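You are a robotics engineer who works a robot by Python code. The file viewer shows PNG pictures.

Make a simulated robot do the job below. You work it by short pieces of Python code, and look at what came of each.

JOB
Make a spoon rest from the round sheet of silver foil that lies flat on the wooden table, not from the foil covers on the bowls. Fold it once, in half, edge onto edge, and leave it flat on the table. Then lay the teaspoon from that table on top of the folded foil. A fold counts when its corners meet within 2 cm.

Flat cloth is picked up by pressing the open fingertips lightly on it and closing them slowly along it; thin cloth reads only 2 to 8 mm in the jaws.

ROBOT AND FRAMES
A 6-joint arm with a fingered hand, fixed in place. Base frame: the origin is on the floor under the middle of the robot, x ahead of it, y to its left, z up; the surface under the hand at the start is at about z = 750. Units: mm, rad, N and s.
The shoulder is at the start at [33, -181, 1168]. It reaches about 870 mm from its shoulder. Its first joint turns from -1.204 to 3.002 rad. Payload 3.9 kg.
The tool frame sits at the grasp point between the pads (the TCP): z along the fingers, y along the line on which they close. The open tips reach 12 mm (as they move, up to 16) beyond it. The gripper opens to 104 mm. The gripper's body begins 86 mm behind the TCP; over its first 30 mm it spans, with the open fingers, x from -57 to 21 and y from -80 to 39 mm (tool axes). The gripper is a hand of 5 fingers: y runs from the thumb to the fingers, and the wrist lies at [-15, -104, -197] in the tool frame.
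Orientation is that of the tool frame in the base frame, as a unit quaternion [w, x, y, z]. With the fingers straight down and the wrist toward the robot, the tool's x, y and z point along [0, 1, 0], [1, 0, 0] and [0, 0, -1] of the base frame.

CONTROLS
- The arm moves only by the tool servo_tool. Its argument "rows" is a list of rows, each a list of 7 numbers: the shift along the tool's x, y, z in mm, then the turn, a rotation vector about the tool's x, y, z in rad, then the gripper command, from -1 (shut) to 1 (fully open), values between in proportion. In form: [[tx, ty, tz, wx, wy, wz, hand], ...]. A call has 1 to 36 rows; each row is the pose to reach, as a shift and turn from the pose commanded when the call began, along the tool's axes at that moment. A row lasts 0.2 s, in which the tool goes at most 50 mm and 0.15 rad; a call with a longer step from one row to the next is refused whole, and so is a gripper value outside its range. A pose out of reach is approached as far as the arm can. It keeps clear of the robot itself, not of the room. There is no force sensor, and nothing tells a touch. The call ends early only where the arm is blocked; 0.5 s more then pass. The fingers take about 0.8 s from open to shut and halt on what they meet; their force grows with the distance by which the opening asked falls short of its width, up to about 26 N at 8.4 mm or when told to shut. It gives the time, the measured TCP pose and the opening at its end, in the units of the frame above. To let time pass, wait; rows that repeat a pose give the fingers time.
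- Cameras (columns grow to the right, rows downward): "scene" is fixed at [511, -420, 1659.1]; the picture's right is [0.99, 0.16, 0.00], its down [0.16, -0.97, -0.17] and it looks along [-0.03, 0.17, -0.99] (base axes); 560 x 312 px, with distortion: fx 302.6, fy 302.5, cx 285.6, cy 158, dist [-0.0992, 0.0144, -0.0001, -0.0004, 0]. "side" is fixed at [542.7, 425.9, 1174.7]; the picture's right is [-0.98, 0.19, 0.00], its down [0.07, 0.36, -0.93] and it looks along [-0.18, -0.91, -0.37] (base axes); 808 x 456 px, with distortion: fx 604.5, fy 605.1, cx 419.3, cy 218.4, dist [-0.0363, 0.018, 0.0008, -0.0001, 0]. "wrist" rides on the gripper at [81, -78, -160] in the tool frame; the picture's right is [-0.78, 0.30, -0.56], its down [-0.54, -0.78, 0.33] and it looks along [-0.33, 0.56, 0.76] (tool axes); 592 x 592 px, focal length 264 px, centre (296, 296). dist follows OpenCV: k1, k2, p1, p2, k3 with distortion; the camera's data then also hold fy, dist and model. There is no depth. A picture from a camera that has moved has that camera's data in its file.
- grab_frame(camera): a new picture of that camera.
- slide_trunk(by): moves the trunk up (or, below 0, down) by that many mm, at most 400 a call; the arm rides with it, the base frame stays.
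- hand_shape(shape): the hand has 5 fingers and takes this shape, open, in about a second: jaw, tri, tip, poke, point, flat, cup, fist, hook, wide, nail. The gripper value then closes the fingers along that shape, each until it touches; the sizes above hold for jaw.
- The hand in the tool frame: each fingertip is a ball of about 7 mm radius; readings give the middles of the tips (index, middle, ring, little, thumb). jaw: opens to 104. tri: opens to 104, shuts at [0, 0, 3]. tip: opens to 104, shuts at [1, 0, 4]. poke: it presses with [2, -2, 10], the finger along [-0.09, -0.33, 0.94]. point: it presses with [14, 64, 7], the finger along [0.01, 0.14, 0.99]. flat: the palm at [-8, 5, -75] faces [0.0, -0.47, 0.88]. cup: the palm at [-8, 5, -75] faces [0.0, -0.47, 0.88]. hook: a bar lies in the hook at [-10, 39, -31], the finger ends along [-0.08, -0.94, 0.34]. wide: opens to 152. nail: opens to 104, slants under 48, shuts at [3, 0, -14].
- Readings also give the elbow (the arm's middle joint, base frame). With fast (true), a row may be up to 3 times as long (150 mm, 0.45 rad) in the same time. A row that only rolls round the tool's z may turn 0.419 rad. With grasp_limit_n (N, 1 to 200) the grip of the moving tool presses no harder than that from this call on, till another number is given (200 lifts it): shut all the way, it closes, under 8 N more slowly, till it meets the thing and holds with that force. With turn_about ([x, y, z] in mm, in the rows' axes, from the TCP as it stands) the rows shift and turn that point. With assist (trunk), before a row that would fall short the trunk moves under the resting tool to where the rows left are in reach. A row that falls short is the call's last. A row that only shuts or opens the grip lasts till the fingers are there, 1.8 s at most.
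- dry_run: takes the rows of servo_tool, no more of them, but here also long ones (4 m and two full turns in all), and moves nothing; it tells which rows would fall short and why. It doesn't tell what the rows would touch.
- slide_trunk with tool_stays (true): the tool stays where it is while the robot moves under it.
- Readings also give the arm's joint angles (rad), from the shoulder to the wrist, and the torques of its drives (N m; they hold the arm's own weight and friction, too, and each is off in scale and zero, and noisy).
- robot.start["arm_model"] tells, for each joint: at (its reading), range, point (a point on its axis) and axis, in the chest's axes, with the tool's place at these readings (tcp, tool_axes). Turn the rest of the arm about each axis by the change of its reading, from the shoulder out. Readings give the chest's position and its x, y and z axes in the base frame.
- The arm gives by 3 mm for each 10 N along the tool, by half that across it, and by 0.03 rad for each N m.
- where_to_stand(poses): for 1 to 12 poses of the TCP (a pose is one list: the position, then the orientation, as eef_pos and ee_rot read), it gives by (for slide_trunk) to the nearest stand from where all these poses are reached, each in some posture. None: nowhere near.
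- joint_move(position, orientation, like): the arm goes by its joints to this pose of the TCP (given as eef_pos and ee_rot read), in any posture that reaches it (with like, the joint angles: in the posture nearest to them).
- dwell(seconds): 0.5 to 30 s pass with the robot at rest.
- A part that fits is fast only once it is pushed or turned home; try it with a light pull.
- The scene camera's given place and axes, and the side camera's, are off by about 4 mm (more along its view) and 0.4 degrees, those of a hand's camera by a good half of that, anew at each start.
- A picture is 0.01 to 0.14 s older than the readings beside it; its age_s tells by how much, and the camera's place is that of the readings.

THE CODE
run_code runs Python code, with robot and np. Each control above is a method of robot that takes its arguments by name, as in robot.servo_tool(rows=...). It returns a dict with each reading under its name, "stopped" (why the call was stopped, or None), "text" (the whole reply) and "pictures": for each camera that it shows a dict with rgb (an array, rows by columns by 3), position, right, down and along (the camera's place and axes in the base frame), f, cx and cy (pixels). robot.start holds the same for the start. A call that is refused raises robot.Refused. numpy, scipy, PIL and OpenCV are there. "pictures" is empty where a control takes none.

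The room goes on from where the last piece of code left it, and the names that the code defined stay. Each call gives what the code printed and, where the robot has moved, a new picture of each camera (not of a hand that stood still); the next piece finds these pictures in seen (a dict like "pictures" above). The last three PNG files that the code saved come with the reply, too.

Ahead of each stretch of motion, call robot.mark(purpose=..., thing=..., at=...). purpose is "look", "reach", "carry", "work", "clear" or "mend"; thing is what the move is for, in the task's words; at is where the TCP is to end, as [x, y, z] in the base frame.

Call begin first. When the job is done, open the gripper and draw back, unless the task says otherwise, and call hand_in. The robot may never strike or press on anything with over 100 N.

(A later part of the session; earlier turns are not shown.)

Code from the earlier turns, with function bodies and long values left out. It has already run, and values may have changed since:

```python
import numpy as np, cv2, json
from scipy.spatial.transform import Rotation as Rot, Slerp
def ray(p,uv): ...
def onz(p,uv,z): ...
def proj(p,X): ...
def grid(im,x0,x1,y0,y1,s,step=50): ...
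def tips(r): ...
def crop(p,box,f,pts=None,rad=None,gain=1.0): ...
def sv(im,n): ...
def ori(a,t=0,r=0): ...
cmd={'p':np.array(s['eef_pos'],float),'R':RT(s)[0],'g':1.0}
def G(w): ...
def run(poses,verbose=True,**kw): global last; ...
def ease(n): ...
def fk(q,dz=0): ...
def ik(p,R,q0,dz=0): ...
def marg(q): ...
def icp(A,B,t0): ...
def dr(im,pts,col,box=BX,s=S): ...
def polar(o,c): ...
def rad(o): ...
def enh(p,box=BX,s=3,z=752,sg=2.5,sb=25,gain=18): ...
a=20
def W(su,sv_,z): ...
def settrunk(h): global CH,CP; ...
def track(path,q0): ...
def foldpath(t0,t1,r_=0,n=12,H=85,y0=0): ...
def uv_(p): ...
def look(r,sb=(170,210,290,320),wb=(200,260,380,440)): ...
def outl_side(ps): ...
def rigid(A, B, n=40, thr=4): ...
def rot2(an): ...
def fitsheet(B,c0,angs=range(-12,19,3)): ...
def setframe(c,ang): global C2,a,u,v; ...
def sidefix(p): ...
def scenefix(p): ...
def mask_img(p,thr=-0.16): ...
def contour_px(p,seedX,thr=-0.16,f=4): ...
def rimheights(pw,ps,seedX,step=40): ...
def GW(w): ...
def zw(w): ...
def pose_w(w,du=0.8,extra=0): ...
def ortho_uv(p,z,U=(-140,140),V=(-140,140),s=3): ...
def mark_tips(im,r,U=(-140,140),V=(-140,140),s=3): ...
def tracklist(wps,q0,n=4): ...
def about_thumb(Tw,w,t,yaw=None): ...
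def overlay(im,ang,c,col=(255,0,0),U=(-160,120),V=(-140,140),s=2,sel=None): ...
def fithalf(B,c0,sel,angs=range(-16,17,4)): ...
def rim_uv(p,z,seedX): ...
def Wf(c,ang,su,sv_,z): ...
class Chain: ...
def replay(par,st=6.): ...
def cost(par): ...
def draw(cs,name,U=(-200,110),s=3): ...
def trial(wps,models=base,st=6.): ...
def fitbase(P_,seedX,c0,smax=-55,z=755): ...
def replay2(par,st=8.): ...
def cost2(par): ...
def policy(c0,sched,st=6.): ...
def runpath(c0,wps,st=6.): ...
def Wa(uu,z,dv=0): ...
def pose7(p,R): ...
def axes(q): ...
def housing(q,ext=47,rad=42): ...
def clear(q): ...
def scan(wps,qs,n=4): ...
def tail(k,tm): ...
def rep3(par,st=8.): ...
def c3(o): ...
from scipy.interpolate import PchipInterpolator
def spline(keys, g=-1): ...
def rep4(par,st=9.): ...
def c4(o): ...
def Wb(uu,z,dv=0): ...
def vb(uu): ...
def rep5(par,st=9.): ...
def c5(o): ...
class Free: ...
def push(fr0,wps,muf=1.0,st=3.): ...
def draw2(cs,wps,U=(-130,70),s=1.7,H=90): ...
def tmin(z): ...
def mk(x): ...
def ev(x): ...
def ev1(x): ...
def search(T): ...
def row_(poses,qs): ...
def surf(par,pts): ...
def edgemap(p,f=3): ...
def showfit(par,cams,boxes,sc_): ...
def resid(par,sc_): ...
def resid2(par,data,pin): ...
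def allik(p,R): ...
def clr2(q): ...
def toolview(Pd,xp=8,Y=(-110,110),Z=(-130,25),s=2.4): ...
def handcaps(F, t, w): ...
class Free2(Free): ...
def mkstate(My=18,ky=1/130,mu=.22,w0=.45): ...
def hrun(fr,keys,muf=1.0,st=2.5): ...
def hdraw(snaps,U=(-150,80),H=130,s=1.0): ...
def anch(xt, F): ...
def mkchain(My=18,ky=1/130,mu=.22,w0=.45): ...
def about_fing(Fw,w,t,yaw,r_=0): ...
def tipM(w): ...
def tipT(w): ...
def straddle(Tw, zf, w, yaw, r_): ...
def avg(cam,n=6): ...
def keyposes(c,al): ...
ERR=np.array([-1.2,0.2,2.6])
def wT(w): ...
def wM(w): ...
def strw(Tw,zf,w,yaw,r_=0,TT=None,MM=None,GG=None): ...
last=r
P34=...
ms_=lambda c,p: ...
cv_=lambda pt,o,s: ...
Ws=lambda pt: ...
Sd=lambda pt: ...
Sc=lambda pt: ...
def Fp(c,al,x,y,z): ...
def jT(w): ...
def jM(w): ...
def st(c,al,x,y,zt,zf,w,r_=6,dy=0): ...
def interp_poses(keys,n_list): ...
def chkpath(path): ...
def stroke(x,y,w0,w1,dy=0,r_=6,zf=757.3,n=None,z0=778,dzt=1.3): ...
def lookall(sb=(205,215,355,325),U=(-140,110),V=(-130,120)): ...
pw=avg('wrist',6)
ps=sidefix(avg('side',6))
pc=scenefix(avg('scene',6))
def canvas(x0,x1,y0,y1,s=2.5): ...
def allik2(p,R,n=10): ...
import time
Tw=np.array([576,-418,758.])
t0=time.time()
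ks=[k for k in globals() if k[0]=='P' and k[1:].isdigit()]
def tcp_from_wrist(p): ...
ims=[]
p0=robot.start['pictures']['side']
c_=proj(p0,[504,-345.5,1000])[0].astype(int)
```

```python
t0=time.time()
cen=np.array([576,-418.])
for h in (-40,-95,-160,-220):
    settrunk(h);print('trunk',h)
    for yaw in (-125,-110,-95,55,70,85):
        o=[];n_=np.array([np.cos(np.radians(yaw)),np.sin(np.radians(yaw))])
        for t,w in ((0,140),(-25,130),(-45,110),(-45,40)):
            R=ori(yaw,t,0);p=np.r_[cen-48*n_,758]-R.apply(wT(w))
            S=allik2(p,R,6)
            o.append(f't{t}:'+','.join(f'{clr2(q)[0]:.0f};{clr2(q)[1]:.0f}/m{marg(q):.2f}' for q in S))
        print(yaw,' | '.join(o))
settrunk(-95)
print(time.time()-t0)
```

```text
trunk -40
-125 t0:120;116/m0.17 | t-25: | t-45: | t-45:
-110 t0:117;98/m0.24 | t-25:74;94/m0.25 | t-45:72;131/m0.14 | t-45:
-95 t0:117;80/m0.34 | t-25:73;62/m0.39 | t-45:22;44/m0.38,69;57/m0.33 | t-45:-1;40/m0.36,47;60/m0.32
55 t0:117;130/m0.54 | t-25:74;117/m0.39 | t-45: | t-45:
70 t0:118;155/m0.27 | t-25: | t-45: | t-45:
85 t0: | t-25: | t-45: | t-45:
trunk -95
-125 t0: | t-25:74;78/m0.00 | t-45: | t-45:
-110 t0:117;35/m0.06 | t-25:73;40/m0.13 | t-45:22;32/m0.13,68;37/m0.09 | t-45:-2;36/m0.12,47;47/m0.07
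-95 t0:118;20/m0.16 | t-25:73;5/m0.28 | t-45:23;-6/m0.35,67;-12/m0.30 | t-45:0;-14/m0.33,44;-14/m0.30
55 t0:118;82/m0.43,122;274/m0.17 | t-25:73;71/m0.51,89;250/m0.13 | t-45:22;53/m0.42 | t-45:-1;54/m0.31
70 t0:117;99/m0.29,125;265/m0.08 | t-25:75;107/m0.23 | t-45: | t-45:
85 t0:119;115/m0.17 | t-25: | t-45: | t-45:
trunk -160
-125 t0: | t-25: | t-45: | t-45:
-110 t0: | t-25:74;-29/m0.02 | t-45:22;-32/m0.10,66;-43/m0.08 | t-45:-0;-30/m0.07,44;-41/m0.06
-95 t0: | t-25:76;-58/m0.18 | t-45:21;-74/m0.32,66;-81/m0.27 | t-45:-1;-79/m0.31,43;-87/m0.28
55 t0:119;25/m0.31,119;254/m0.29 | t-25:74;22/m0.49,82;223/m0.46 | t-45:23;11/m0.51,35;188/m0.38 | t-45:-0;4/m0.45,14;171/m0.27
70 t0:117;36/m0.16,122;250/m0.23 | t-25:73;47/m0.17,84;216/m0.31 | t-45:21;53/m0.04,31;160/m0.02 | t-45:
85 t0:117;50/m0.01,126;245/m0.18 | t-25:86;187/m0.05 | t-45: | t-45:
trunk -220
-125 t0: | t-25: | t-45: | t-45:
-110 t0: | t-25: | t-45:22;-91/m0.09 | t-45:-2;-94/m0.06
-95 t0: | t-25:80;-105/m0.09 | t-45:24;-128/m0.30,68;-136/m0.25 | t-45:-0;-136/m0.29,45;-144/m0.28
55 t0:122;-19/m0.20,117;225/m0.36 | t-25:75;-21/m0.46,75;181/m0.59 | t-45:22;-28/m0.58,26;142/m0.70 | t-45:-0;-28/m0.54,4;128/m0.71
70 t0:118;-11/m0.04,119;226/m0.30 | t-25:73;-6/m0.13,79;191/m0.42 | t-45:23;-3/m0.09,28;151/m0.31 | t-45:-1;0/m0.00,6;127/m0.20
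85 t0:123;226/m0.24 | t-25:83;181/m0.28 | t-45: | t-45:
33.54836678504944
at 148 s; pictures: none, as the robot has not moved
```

```python
np.set_printoptions(suppress=True,linewidth=170,precision=2)
for h in (-40,-10):
  settrunk(h);print('trunk',h)
  for yaw in (-100,-90):
    n_=np.array([np.cos(np.radians(yaw)),np.sin(np.radians(yaw))])
    for t,w in ((0,150),(-25,130),(-35,120),(-45,110),(-45,40),(-52,60)):
        R=ori(yaw,t,0);p=np.r_[cen-45*n_,758]-R.apply(wT(w))
        for q in allik2(p,R,10):
            pts=fk(q)[2]
            print(yaw,t,w,q,np.round(clr2(q)),'elbow',np.round(pts[2]),'wrist',np.round(pts[-1]),round(marg(q),2))
settrunk(-95)
def totool(pc,pw_,px,xt):
    p,R=tcp_from_wrist(pw_) if not isinstance(pw_,tuple) else pw_
    o=R.inv().apply(np.array(pc['position'])-p);d=R.inv().apply(ray(pc,[px])[0]);k=(xt-o[0])/d[0];return (o+k*d)[1:]
H0=(np.array([504,-345.5,956.1]),ori(0,0,0));p0=sidefix(robot.start['pictures']['side'])
for nm,px,xt in [('iMCP',(385,295),20),('iPIP',(330,548),17),('iDIP',(290,680),15),('itip',(268,750),6),('mPIP',(218,495),-2),('mDIP',(215,658),-3),('tIP',(866,610),9),('ttip',(890,700),0),('tMCP',(795,445),0),('tCMC',(715,190),0),('palm1',(450,338),10),('palm2',(540,320),10),('palm3',(640,255),10)]:
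    print(nm,totool(p0,H0,np.array(px)/7-.5+[c_[0]-80,c_[1]-70],xt))
```

```text
trunk -40
-100 0 150 [ 0.86  0.23  0.    0.95 -0.48 -1.68  1.54] [113.  87.] elbow [ 282. -255.  902.] wrist [ 567. -382.  898.] 0.32
-100 0 150 [ 0.84  0.45  0.    1.13  2.83  1.79 -1.77] [143. 101.] elbow [ 262. -326.  916.] wrist [ 567. -382.  898.] 0.03
-100 -25 130 [ 0.86  0.09  0.    0.83 -1.01 -1.66  1.63] [73. 71.] elbow [ 287. -212.  897.] wrist [ 579. -310.  892.] 0.34
-100 -25 130 [ 0.82  0.23  0.    1.23  2.2   1.81 -1.85] [117.  78.] elbow [ 273. -257.  893.] wrist [ 579. -310.  892.] 0.19
-100 -35 120 [ 0.87  0.05  0.    0.74 -1.2  -1.67  1.71] [50. 64.] elbow [ 290. -198.  898.] wrist [ 584. -282.  879.] 0.34
-100 -35 120 [ 0.83  0.14  0.    1.19  1.95  1.78 -1.83] [96. 74.] elbow [ 277. -227.  889.] wrist [ 584. -282.  879.] 0.23
-100 -45 110 [ 0.9   0.02  0.    0.59 -1.38 -1.69  1.81] [21. 59.] elbow [ 296. -188.  904.] wrist [ 589. -257.  860.] 0.32
-100 -45 110 [ 0.84  0.06  0.    1.09  1.72  1.74 -1.77] [70. 75.] elbow [ 282. -200.  890.] wrist [ 589. -257.  860.] 0.26
-100 -45 40 [ 0.95 -0.02  0.    0.42 -1.39 -1.71  1.94] [-1. 62.] elbow [ 307. -173.  917.] wrist [ 593. -231.  838.] 0.3
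-100 -45 40 [ 0.87  0.01  0.    0.96  1.7   1.75 -1.67] [49. 83.] elbow [ 291. -184.  898.] wrist [ 593. -231.  838.] 0.25
-100 -52 60 [ 0.99 -0.02  0.    0.28 -1.48 -1.74  2.02] [-17.  65.] elbow [ 316. -175.  929.] wrist [ 594. -229.  827.] 0.24
-100 -52 60 [ 0.9  -0.01  0.    0.87  1.57  1.75 -1.62] [35. 84.] elbow [ 296. -178.  904.] wrist [ 594. -229.  827.] 0.25
-90 0 150 [ 0.82  0.24  0.    1.03 -0.45 -1.61  1.39] [113.  76.] elbow [ 271. -259.  891.] wrist [ 561. -384.  898.] 0.4
-90 -25 130 [ 0.76  0.1   0.    1.02 -1.   -1.55  1.49] [73. 55.] elbow [ 262. -215.  873.] wrist [ 561. -311.  892.] 0.45
-90 -25 130 [ 0.73  0.27  0.    1.39  2.28  1.72 -1.96] [116.  59.] elbow [ 248. -267.  874.] wrist [ 561. -311.  892.] 0.29
-90 -35 120 [ 0.74  0.06  0.    0.96 -1.21 -1.54  1.56] [50. 43.] elbow [ 258. -200.  868.] wrist [ 561. -283.  879.] 0.46
-90 -35 120 [ 0.7   0.16  0.    1.39  2.02  1.66 -1.95] [95. 49.] elbow [ 246. -235.  864.] wrist [ 561. -283.  879.] 0.35
-90 -45 110 [ 0.73  0.03  0.    0.88 -1.41 -1.54  1.66] [23. 32.] elbow [ 256. -189.  866.] wrist [ 561. -258.  860.] 0.43
-90 -45 110 [ 0.69  0.07  0.    1.35  1.77  1.6  -1.89] [68. 43.] elbow [ 244. -204.  858.] wrist [ 561. -258.  860.] 0.41
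-90 -45 40 [ 0.73 -0.02  0.    0.8  -1.45 -1.56  1.74] [-1. 25.] elbow [ 257. -174.  866.] wrist [ 561. -231.  838.] 0.38
-90 -45 40 [ 0.69  0.01  0.    1.28  1.72  1.6  -1.82] [46. 42.] elbow [ 244. -184.  857.] wrist [ 561. -231.  838.] 0.4
-90 -52 60 [ 0.74 -0.01  0.    0.73 -1.56 -1.58  1.81] [-18.  21.] elbow [ 259. -176.  868.] wrist [ 561. -229.  827.] 0.39
-90 -52 60 [ 0.69 -0.01  0.    1.22  1.58  1.58 -1.77] [31. 42.] elbow [ 245. -177.  857.] wrist [ 561. -229.  827.] 0.39
trunk -10
-100 0 150 [ 0.86  0.21  0.    0.77 -0.49 -1.56  1.61] [113. 115.] elbow [ 281. -250.  942.] wrist [ 567. -382.  898.] 0.44
-100 0 150 [ 0.84  0.42  0.    0.98  2.8   1.68 -1.73] [143. 138.] elbow [ 262. -316.  953.] wrist [ 567. -382.  898.] 0.06
-100 -25 130 [ 0.87  0.09  0.    0.64 -1.01 -1.59  1.76] [ 73. 101.] elbow [ 288. -210.  941.] wrist [ 579. -310.  892.] 0.42
-100 -25 130 [ 0.83  0.22  0.    1.06  2.2   1.73 -1.74] [117. 119.] elbow [ 273. -252.  934.] wrist [ 579. -310.  892.] 0.27
-100 -35 120 [ 0.9   0.05  0.    0.5  -1.2  -1.61  1.86] [50. 99.] elbow [ 295. -197.  948.] wrist [ 584. -282.  879.] 0.4
-100 -35 120 [ 0.84  0.13  0.    0.99  1.96  1.72 -1.7 ] [ 97. 119.] elbow [ 280. -224.  934.] wrist [ 584. -282.  879.] 0.29
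-100 -45 110 [ 0.99  0.02  0.    0.24 -1.37 -1.65  2.03] [ 23. 107.] elbow [ 311. -186.  970.] wrist [ 589. -257.  860.] 0.21
-100 -45 110 [ 0.88  0.06  0.    0.84  1.74  1.71 -1.6 ] [ 72. 124.] elbow [ 291. -199.  943.] wrist [ 589. -257.  860.] 0.29
-100 -45 40 [ 0.99  0.01  0.    0.56  1.74  1.72 -1.43] [ 48. 136.] elbow [ 313. -185.  972.] wrist [ 593. -231.  838.] 0.29
-90 0 150 [ 0.81  0.22  0.    0.87 -0.47 -1.5   1.45] [113. 107.] elbow [ 269. -254.  930.] wrist [ 561. -384.  898.] 0.51
-90 0 150 [ 0.79  0.44  0.    1.05  2.86  1.6  -1.87] [143. 129.] elbow [ 250. -322.  944.] wrist [ 561. -384.  898.] 0.01
-90 -25 130 [ 0.75  0.1   0.    0.86 -1.01 -1.49  1.6 ] [73. 81.] elbow [ 259. -213.  912.] wrist [ 561. -311.  892.] 0.5
-90 -25 130 [ 0.71  0.24  0.    1.24  2.27  1.64 -1.87] [116.  96.] elbow [ 245. -260.  911.] wrist [ 561. -311.  892.] 0.37
-90 -35 120 [ 0.74  0.05  0.    0.79 -1.22 -1.49  1.69] [50. 71.] elbow [ 257. -199.  909.] wrist [ 561. -283.  879.] 0.46
-90 -35 120 [ 0.7   0.15  0.    1.24  2.01  1.61 -1.84] [96. 87.] elbow [ 245. -230.  902.] wrist [ 561. -283.  879.] 0.4
-90 -45 110 [ 0.75  0.02  0.    0.68 -1.42 -1.52  1.81] [21. 63.] elbow [ 259. -189.  910.] wrist [ 561. -258.  860.] 0.43
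-90 -45 110 [ 0.69  0.06  0.    1.17  1.77  1.57 -1.77] [70. 84.] elbow [ 246. -202.  899.] wrist [ 561. -258.  860.] 0.43
-90 -45 40 [ 0.77 -0.02  0.    0.57 -1.45 -1.54  1.9 ] [-1. 59.] elbow [ 264. -174.  914.] wrist [ 561. -231.  838.] 0.38
-90 -45 40 [ 0.71  0.01  0.    1.08  1.72  1.58 -1.68] [48. 86.] elbow [ 249. -184.  901.] wrist [ 561. -231.  838.] 0.41
-90 -52 60 [ 0.79 -0.01  0.    0.47 -1.56 -1.58  1.98] [-18.  59.] elbow [ 270. -177.  920.] wrist [ 561. -229.  827.] 0.39
-90 -52 60 [ 0.72 -0.01  0.    1.    1.58  1.58 -1.62] [35. 85.] elbow [ 253. -177.  905.] wrist [ 561. -229.  827.] 0.39
iMCP [ 31.1  -80.46]
iPIP [ 43.68 -35.24]
iDIP [ 52.5  -10.82]
itip [57.61  4.68]
mPIP [ 63.1  -41.37]
mDIP [ 66.08 -10.77]
tIP [-53.27 -16.93]
ttip [-58.5    3.17]
tMCP [-41.94 -46.44]
tCMC [-28.9 -93.5]
palm1 [ 20.09 -70.57]
palm2 [  4.03 -73.17]
palm3 [-14.24 -84.08]
at 148 s; pictures: none, as the robot has not moved
```

```python
for z in (752,758):
    print(z,[np.round(onz(ps,[np.array(p)/7-.5+[220,215]],z)[0][:2]).tolist() for p in [(150,275),(280,300),(400,328),(500,335),(600,338),(780,345),(900,342)]])
    print(z,[np.round(onz(pw,[np.array(p)/3-.5+[70,235]],z)[0][:2]).tolist() for p in [(140,790),(220,700),(290,640),(350,570),(420,530),(520,480),(590,450),(620,370),(680,320)]])
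def ortho_xy(p,z,X=(455,695),Y=(-540,-290),s=2.6,gain=1.25):
    A,B=np.meshgrid(np.arange(X[0],X[1],1/s),np.arange(Y[1],Y[0],-1/s))
    q=proj(p,np.c_[A.ravel(),B.ravel(),np.full(A.size,z)]).astype(np.float32)
    im=cv2.remap(p['rgb'],q[:,0].reshape(A.shape),q[:,1].reshape(A.shape),cv2.INTER_CUBIC)
    im=(255*np.clip(im/255.*gain,0,1)**0.9).astype(np.uint8)
    return grid(im,X[0],X[1],Y[0],Y[1],s)
sv(np.hstack([ortho_xy(pw,755),ortho_xy(ps,755,gain=1.5)]),'a')
sv(np.hstack([ortho_xy(scenefix(P34['scene']),760),ortho_xy(pc,760)]),'b')
```

```text
752 [[659.0, -498.0], [628.0, -478.0], [601.0, -458.0], [578.0, -451.0], [556.0, -445.0], [517.0, -434.0], [490.0, -430.0]]
752 [[479.0, -423.0], [496.0, -421.0], [510.0, -423.0], [527.0, -421.0], [543.0, -426.0], [568.0, -436.0], [587.0, -444.0], [611.0, -435.0], [638.0, -439.0]]
758 [[657.0, -484.0], [627.0, -465.0], [600.0, -446.0], [578.0, -438.0], [556.0, -432.0], [517.0, -422.0], [491.0, -418.0]]
758 [[479.0, -422.0], [496.0, -421.0], [510.0, -422.0], [526.0, -421.0], [541.0, -426.0], [566.0, -435.0], [585.0, -443.0], [607.0, -434.0], [634.0, -438.0]]
at 148 s; pictures: a.png, b.png
```

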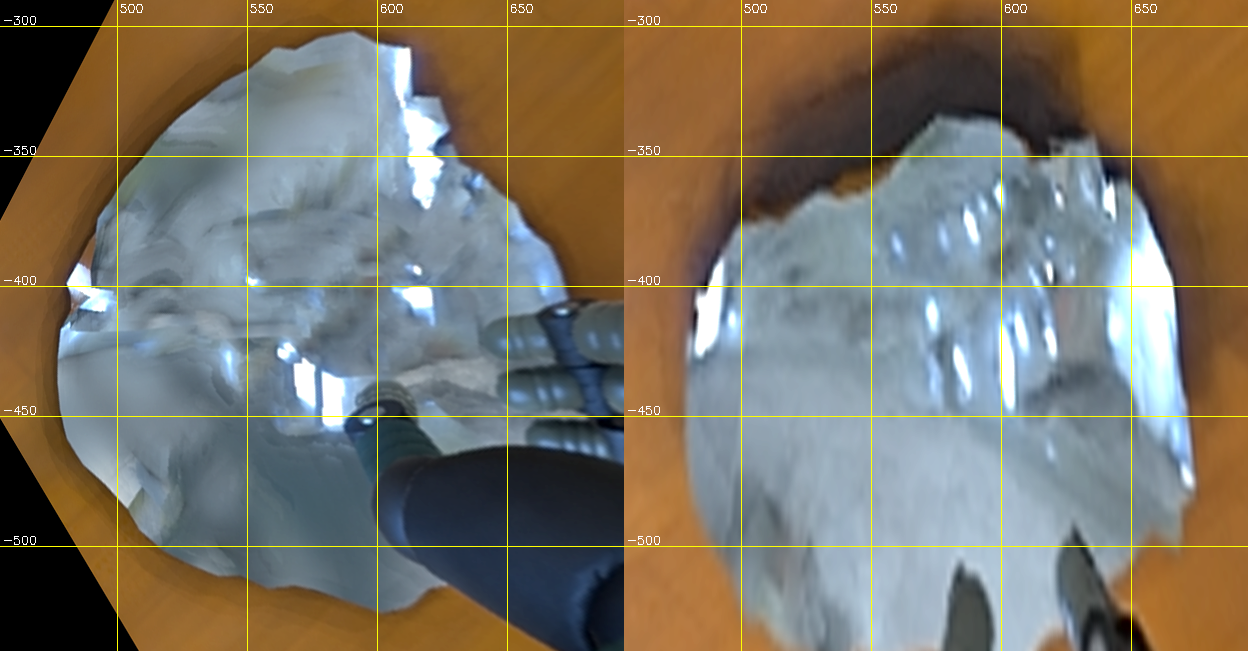

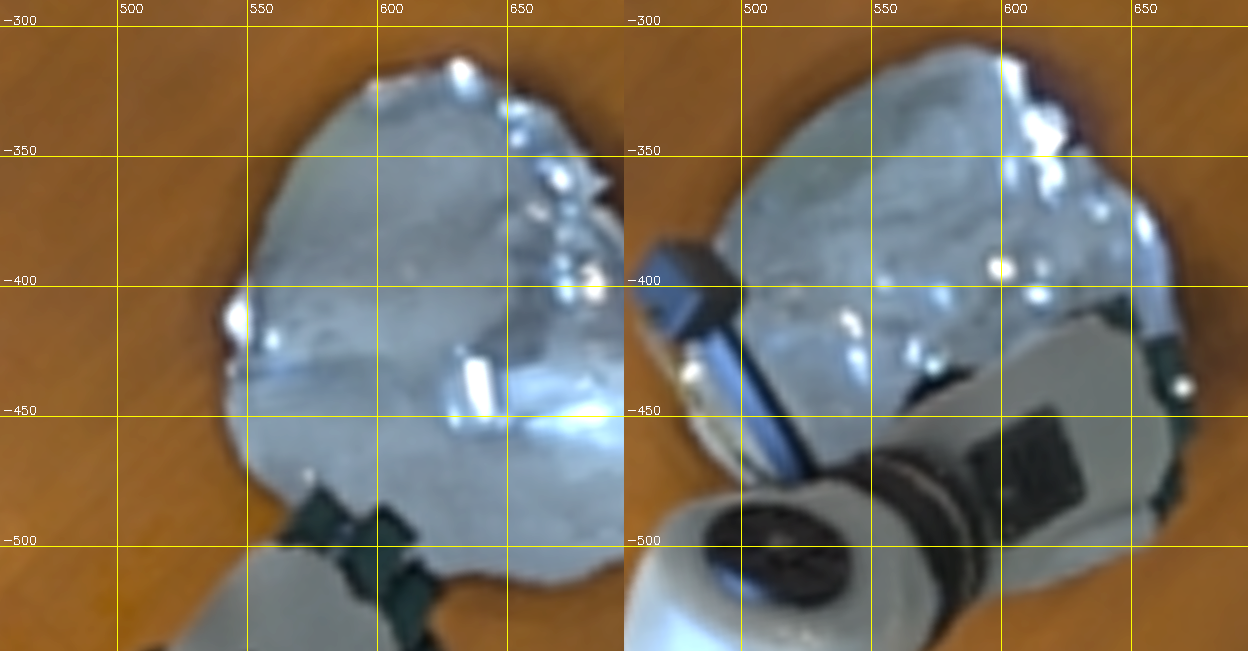

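```python
settrunk(-95)
T0=np.array([572,-441.]);T1=np.array([556,-412.])
g0=st(T0,85,0,0,758.6,759.2,44,5)
p0=cmd['p'].copy();sl=Slerp([0,1],Rot.concatenate([cmd['R'],g0[1]]))
ks=ease(11)
path=[(np.r_[(p0+(g0[0]-p0)*k)[:2],800-18*k**3],sl(min(k,1)),GW(28+16*min(1,k*2))) for k in ks]
path+=[(np.r_[g0[0][:2],z],g0[1],g0[2]) for z in (771,763,g0[0][2])]
n1=len(path)
for k in ease(14): path.append(st(T0+(T1-T0)*k,85-71*k,0,0,758.6,759.2,44,5))
print(g0[0]);print(chkpath(path))
q=np.array(last['joint angles']) if 'joint angles' in last else None
print([k for k in last.keys()])
q=np.array([0.852,0.829,0,1.044,-1.93,1.365,2.407])
for i,(p,R,g) in enumerate(path):
    q,e=ik(p,R,q)
    if i%3==0 or i==n1-1: print(i,q,round(e,1),round(marg(q),2),np.round(clr2(q)))
```

```text
[ 576.19 -412.02  760.12]
28 step 11 0.149 clear [91.0, 105.0, 141.0, -99.0, -99.0, -99.0, 112.0, 79.0, 66.0, 64.0, 64.0] would fall short: row 11, 12, 13, 14, 15, 16 (row 11: joint 3 at its end (1 is at the shoulder); short by 3.0 mm and 0.035 rad; another posture of the arm reaches the last pose; with assist the robot looks for a place from which the rows are in reach)
False
['stopped', 'text', 'clock', 'eef_pos', 'ee_rot', 'grip_width', 'shape', 'fingertips', 'joint angles', 'joint torques', 'elbow', "joints allow a turn about the tool's z of", 'trunk travel left (down, up)', 'chest position', 'chest axes', 'pictures']
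0 [ 0.88  0.82  0.    1.   -1.93  1.38  2.36] 0.0 0.63 [163.  91.]
3 [ 1.01  0.77  0.    0.81 -1.93  1.56  2.01] 0.0 0.45 [156. 105.]
6 [ 1.25  0.7   0.    0.46 -2.12  1.8   1.5 ] 0.0 0.21 [151. 141.]
9 [ 1.51  0.65  0.    0.05 -2.42  1.82  1.08] 3.1 0.02 [150. 181.]
12 [ 1.47  0.64  0.    0.05 -2.41  1.8   1.04] 6.1 0.01 [132. 169.]
13 [ 1.47  0.64  0.    0.05 -2.41  1.79  1.04] 6.4 0.01 [130. 167.]
15 [ 1.46  0.65  0.    0.05 -2.38  1.77  1.09] 2.6 0.01 [127. 166.]
18 [ 1.13  0.69  0.    0.55 -2.06  1.73  1.54] 0.0 0.27 [118. 112.]
21 [ 0.88  0.76  0.    0.91 -1.9   1.5   2.02] 0.0 0.51 [120.  79.]
24 [ 0.72  0.82  0.    1.15 -1.93  1.29  2.45] 0.0 0.55 [130.  66.]
27 [ 0.66  0.84  0.    1.25 -1.98  1.22  2.65] 0.0 0.35 [137.  64.]
at 148 s; pictures: scene, wrist, side
```

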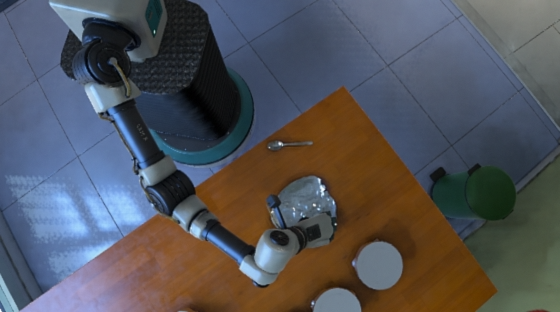

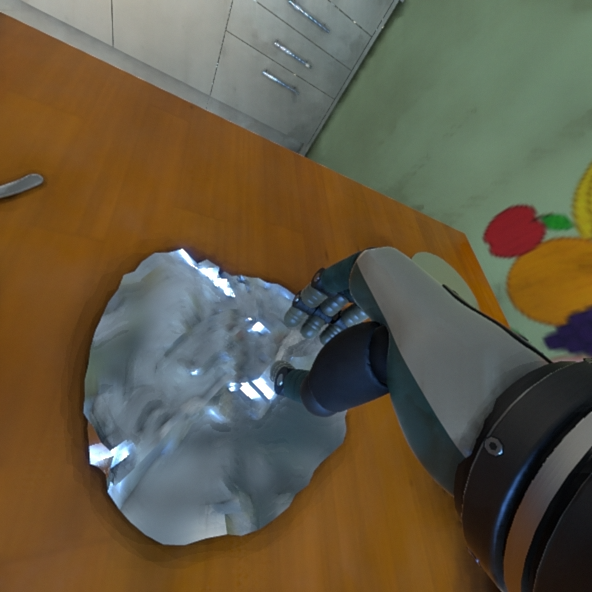

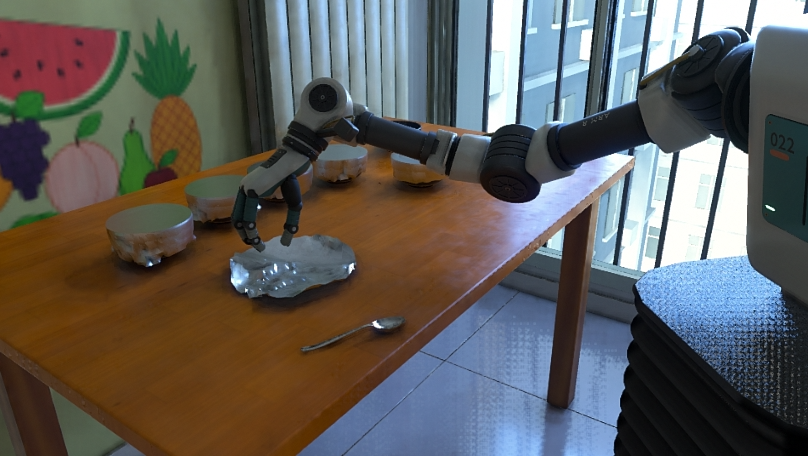

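```python
def turnpath(y0,y1,r_=4):
    g0=st(T0,y0,0,0,758.6,759.2,44,r_)
    p0=cmd['p'].copy();sl=Slerp([0,1],Rot.concatenate([cmd['R'],g0[1]]))
    path=[(np.r_[(p0+(g0[0]-p0)*k)[:2],800-18*k**3],sl(min(k,1)),GW(28+16*min(1,k*2))) for k in ease(9)]
    path+=[(np.r_[g0[0][:2],z],g0[1],g0[2]) for z in (771,763,g0[0][2])]
    n1=len(path)
    for k in ease(13): path.append(st(T0+(T1-T0)*k,y0+(y1-y0)*k,0,0,758.6,759.2,44,r_))
    return path,n1
T1=np.array([560,-412.])
path,n1=turnpath(71,5)
q=np.array([0.852,0.829,0,1.044,-1.93,1.365,2.407])
for i,(p,R,g) in enumerate(path):
    q,e=ik(p,R,q)
    if i%4==0 or i==n1-1: print(i,q,round(e,1),round(marg(q),2),np.round(clr2(q)))
print(chkpath(path))
```

```text
0 [ 0.88  0.82  0.    1.   -1.93  1.38  2.36] 0.0 0.63 [163.  91.]
4 [ 1.08  0.75  0.    0.72 -1.97  1.65  1.82] 0.0 0.36 [153. 114.]
8 [ 1.26  0.68  0.    0.43 -2.16  1.81  1.4 ] 0.0 0.2 [142. 138.]
11 [ 1.25  0.67  0.    0.37 -2.17  1.76  1.35] 0.0 0.24 [121. 130.]
12 [ 1.23  0.68  0.    0.4  -2.15  1.76  1.38] 0.0 0.25 [120. 127.]
16 [ 0.97  0.73  0.    0.79 -1.95  1.57  1.85] 0.0 0.44 [119.  91.]
20 [ 0.72  0.82  0.    1.16 -1.97  1.27  2.49] 0.0 0.51 [133.  66.]
24 [ 0.64  0.85  0.    1.32 -2.1   1.18  2.86] 0.0 0.14 [147.  63.]
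25 step 11 0.142 clear [91.0, 105.0, 132.0, 132.0, 120.0, 102.0, 74.0, 65.0, 63.0, 63.0] every row is in reach
True
at 148 s; pictures: scene, wrist, side
```

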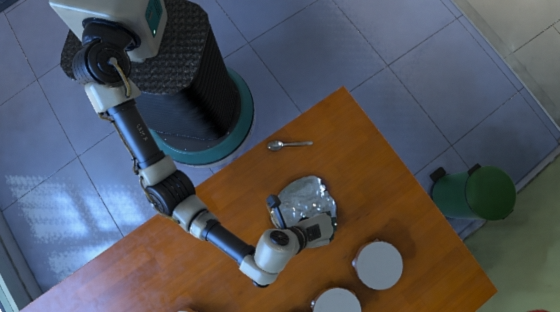

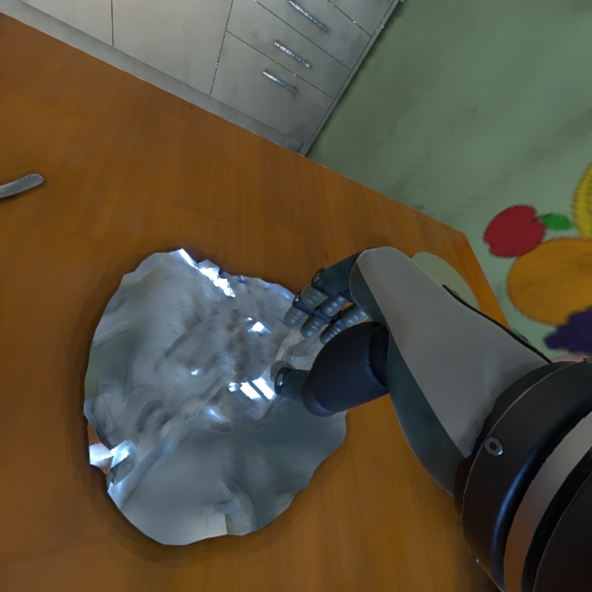

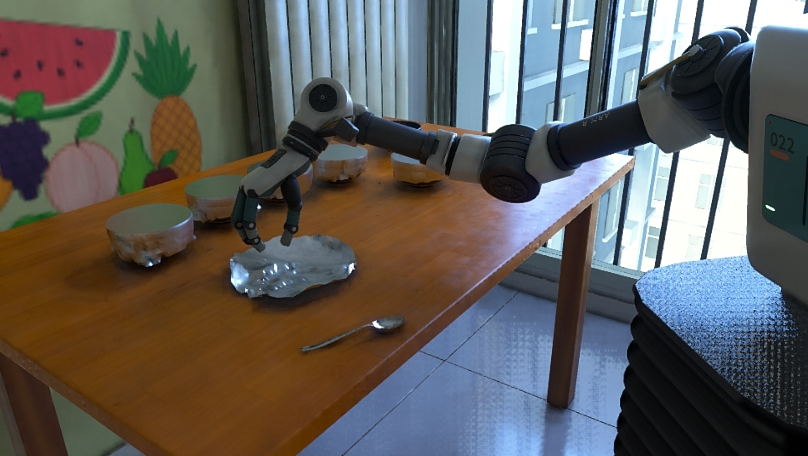

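```python
path,n1=turnpath(71,8)
robot.mark(purpose='reach',thing='round sheet of silver foil',at=path[n1-1][0].tolist())
r=run(path[:n1],grasp_limit_n=1)
print(tips(r),r['joint angles'])
P40=lookall((200,190,380,320))
```

```text
t 150.9 stopped None pos [ 583.5 -414.   764.2] err [ 0.38 -0.42  4.17] roterr(deg) [0.11 0.25 0.14] w 43.4
 tips tool [[6.3, 28.2, 3.5], [-11.1, 29.1, 3.1], [-27.8, 30.1, 0.6], [-43.6, 31.1, -11.2], [-0.5, -29.6, 3.4]]
 tips world [[586.5, -385.1, 762.5], [603.2, -389.8, 761.6], [619.5, -394.4, 762.9], [635.4, -399.3, 773.6], [574.2, -441.9, 759.4]]
 q [1.239, 0.67, 0.0, 0.394, -2.166, 1.775, 1.372] tau [15.22, 4.83, -0.38, 5.94, 1.24, 0.07, -0.1]
[[ 586.47 -385.1   762.49]
 [ 603.22 -389.83  761.64]
 [ 619.46 -394.38  762.93]
 [ 635.36 -399.29  773.55]
 [ 574.22 -441.91  759.4 ]] [1.239, 0.67, 0.0, 0.394, -2.166, 1.775, 1.372]
at 151 s; pictures: scene, wrist, side, a.png, c.png
```

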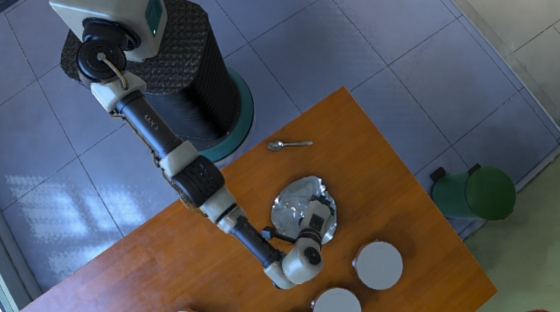

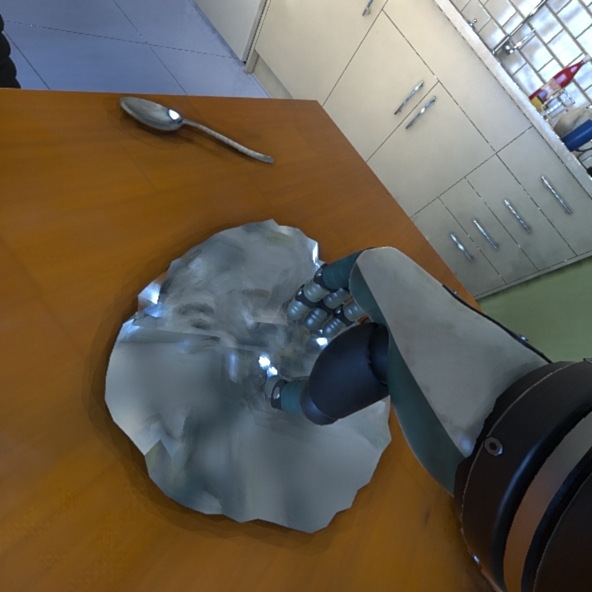

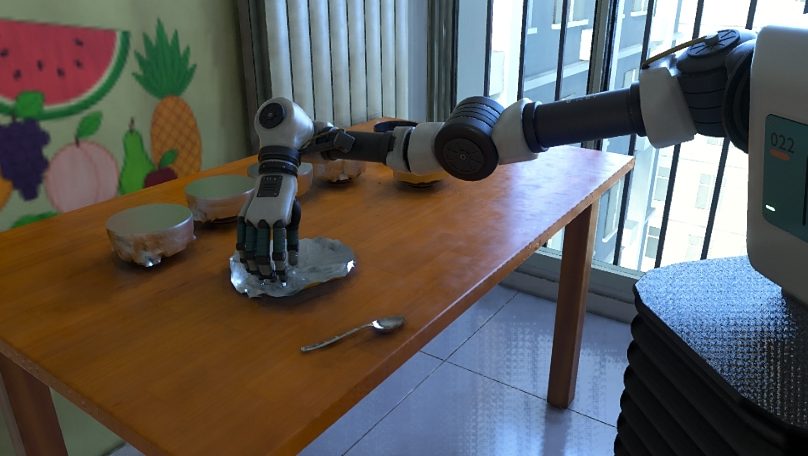

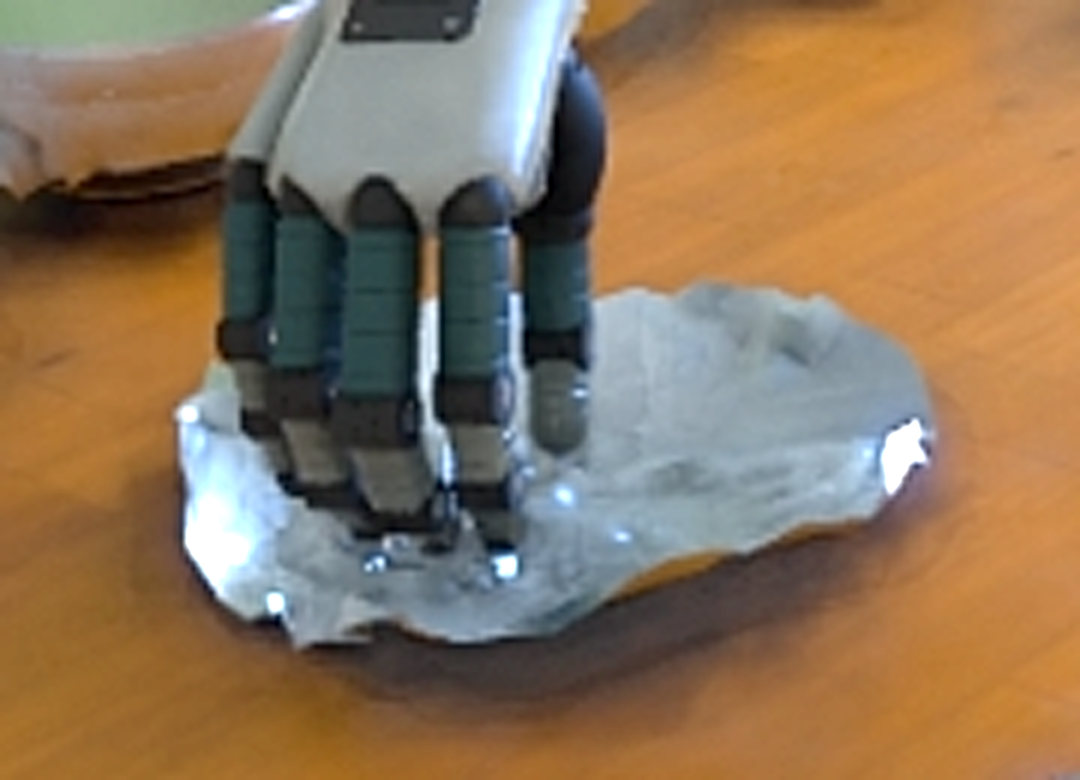

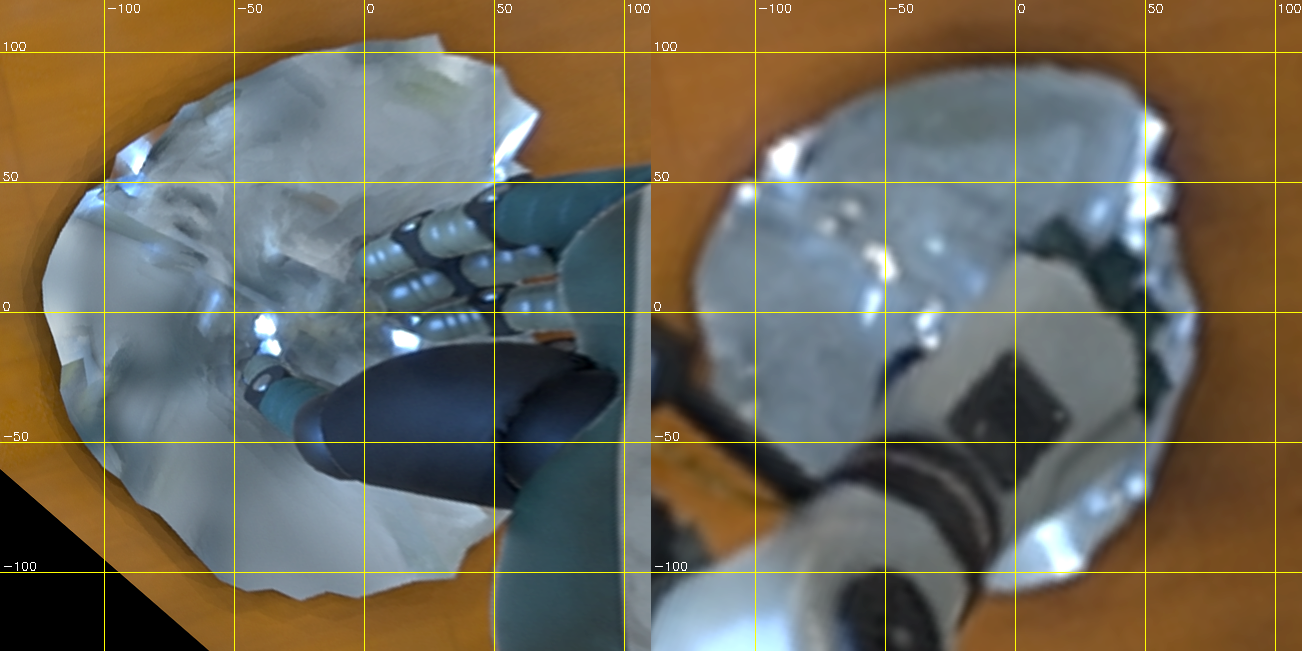

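```python
robot.mark(purpose='work',thing='round sheet of silver foil',at=path[-1][0].tolist())
r=run(path[n1:],grasp_limit_n=1)
setframe((585,-402),25)
P41=lookall((200,190,380,320),U=(-125,125),V=(-125,125))
```

```text
t 154.0 stopped None pos [ 589.7 -409.2  762.2] err [-0.61 -0.7   2.17] roterr(deg) [0.11 0.17 0.03] w 43.4
 tips tool [[6.3, 28.2, 3.5], [-11.1, 29.1, 3.1], [-27.8, 30.1, 0.6], [-43.6, 31.1, -11.2], [-0.5, -29.6, 3.4]]
 tips world [[616.8, -398.8, 760.4], [620.2, -415.9, 759.6], [623.5, -432.4, 760.9], [626.3, -448.8, 771.6], [560.6, -413.6, 757.5]]
 q [0.654, 0.845, 0.0, 1.307, -2.082, 1.21, 2.805] tau [11.21, 9.16, -0.34, 4.05, 1.11, -0.35, -0.13]
at 154 s; pictures: scene, wrist, side, a.png, c.png
```

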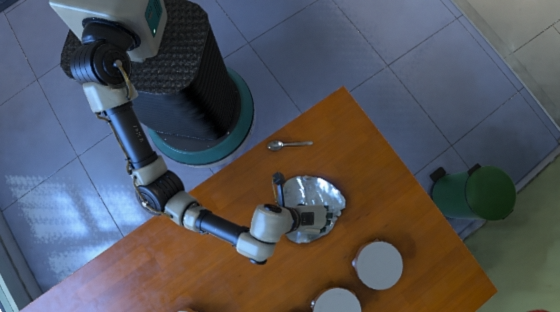

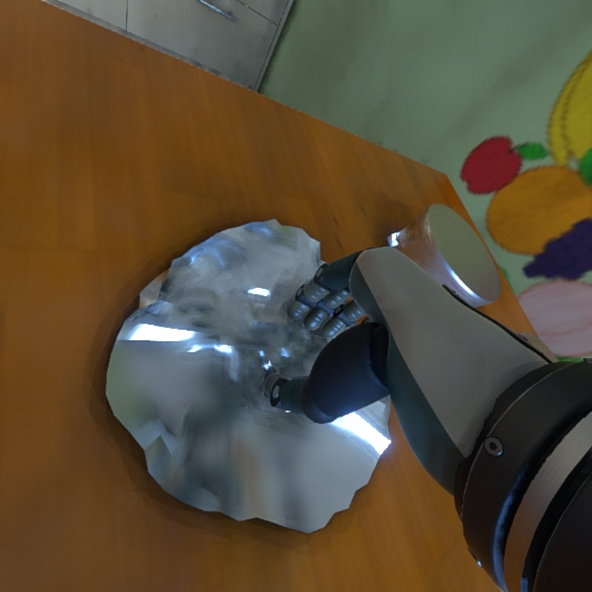

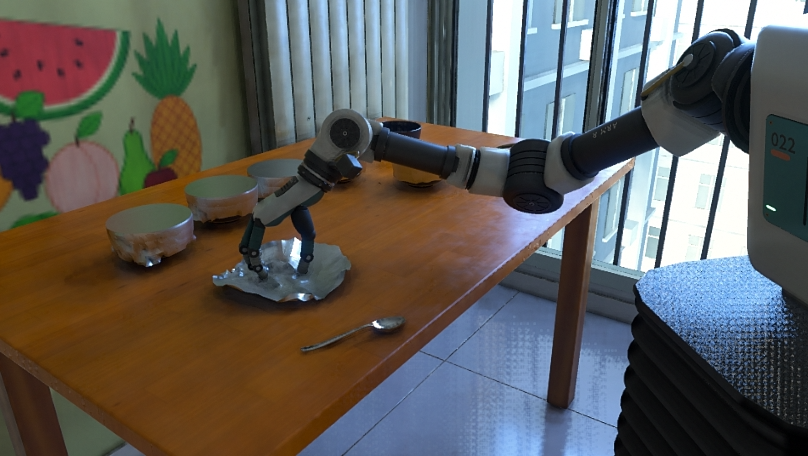

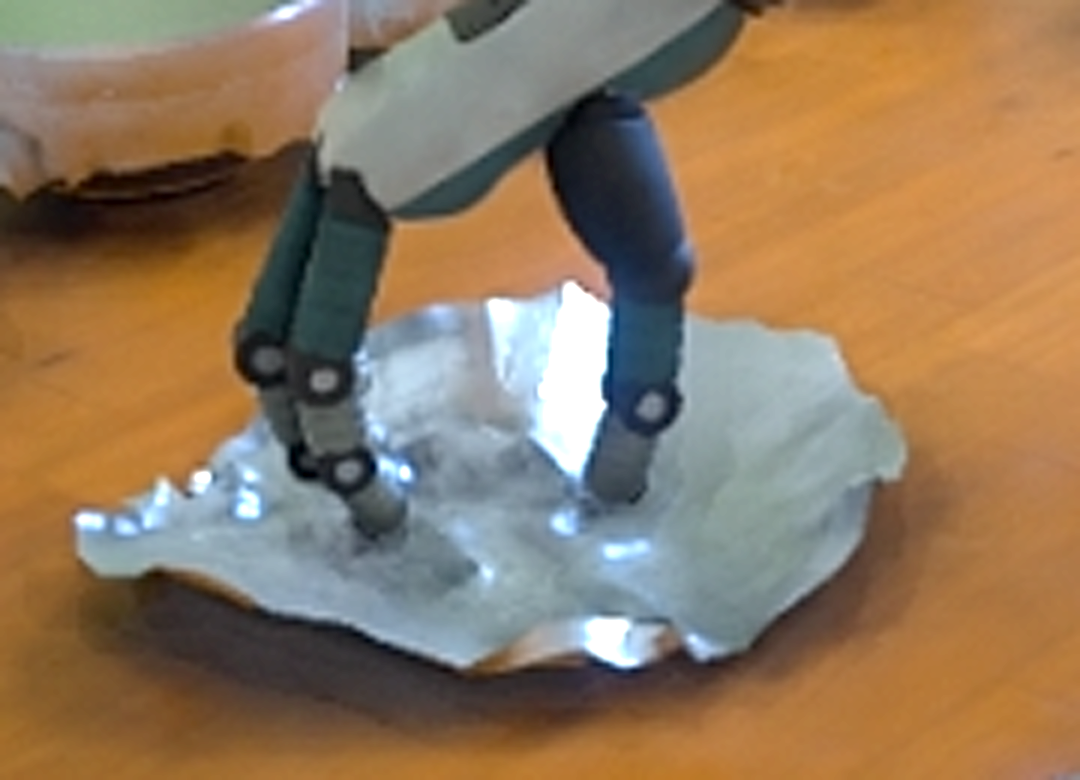

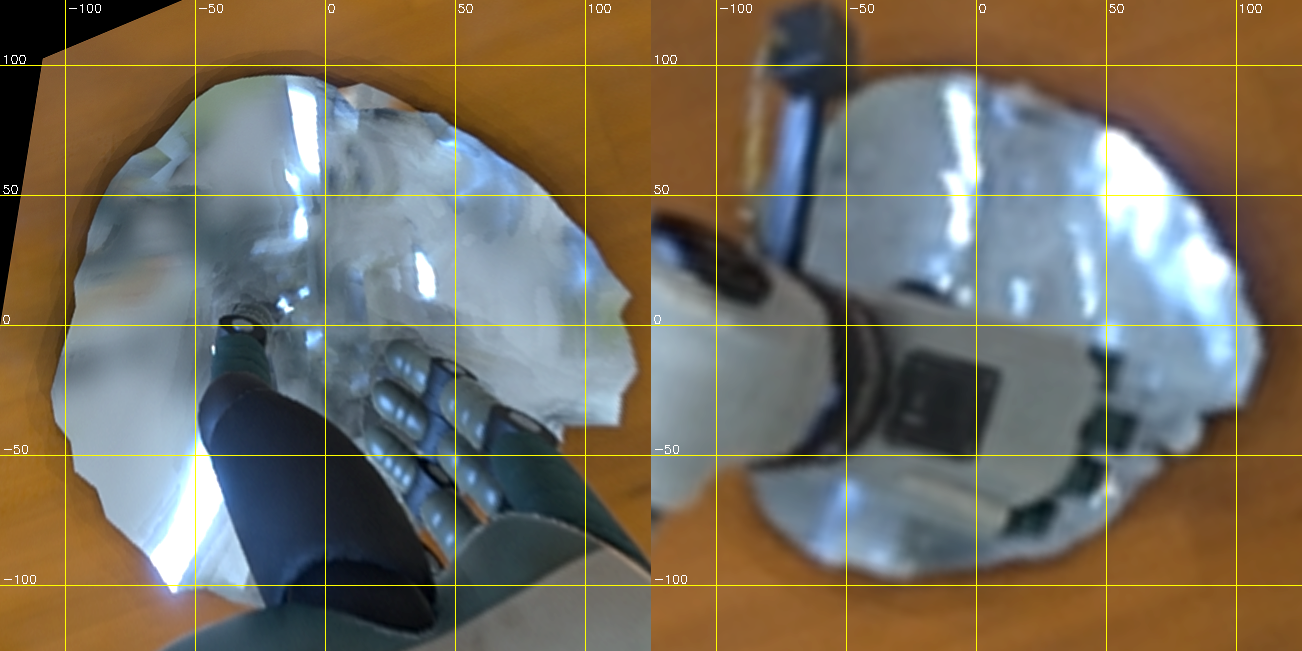

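```python
def th(x,y,zt,w,t,yaw=None,r_=4):
    R=ori(a if yaw is None else yaw,t,r_);return (W(x,y,zt)-R.apply(wT(w))-ERR,R,GW(w))
def keys_th(K,r_=4):
    K=np.array(K,float);f=PchipInterpolator(K[:,0],K[:,1:])
    return [th(*k[:5],yaw=k[5],r_=r_) for k in f(np.arange(1,int(K[-1,0])+1))]
path=keys_th([(0,-27,0,758.6,44,-.3,8),(2,-27,0,772,46,-5,10),(5,-25,0,775,105,-10,19),(8,-23,2,772,150,-9,25)])
print([np.round(uv_(p+ERR+R.apply(wM((g+1)*76)))).tolist() for p,R,g in path])
if chkpath(path):
    robot.mark(purpose='reach',thing='round sheet of silver foil',at=path[-1][0].tolist())
    r=run(path,grasp_limit_n=200)
    P42=lookall((190,190,380,320),U=(-115,160),V=(-125,125))
```

```text
[[[26.0, -27.0, 768.0]], [[28.0, -27.0, 776.0]], [[41.0, -27.0, 781.0]], [[67.0, -26.0, 788.0]], [[91.0, -24.0, 794.0]], [[108.0, -20.0, 797.0]], [[125.0, -15.0, 797.0]], [[139.0, -9.0, 796.0]]]
8 step 13 0.07 clear [67.0, 65.0, 62.0, 62.0] every row is in reach
t 156.2 stopped None pos [ 640.7 -375.4  771.2] err [ 1.16 -0.95  1.77] roterr(deg) [ 0.11 -0.09 -0.05] w 148.1
 tips tool [[6.1, 80.9, -13.8], [-11.3, 82.0, -11.7], [-27.2, 80.9, -14.9], [-44.4, 74.3, -34.8], [-1.3, -82.9, -13.8]]
 tips world [[708.9, -338.0, 798.1], [717.6, -353.0, 794.9], [723.1, -368.1, 796.8], [722.4, -389.0, 814.2], [565.5, -412.9, 771.5]]
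 q [0.84, 0.695, 0.0, 1.052, -1.984, 1.239, 2.356] tau [15.35, 7.59, -0.37, 6.83, 1.51, -0.51, -0.05]
at 156 s; pictures: scene, wrist, side, a.png, c.png
```

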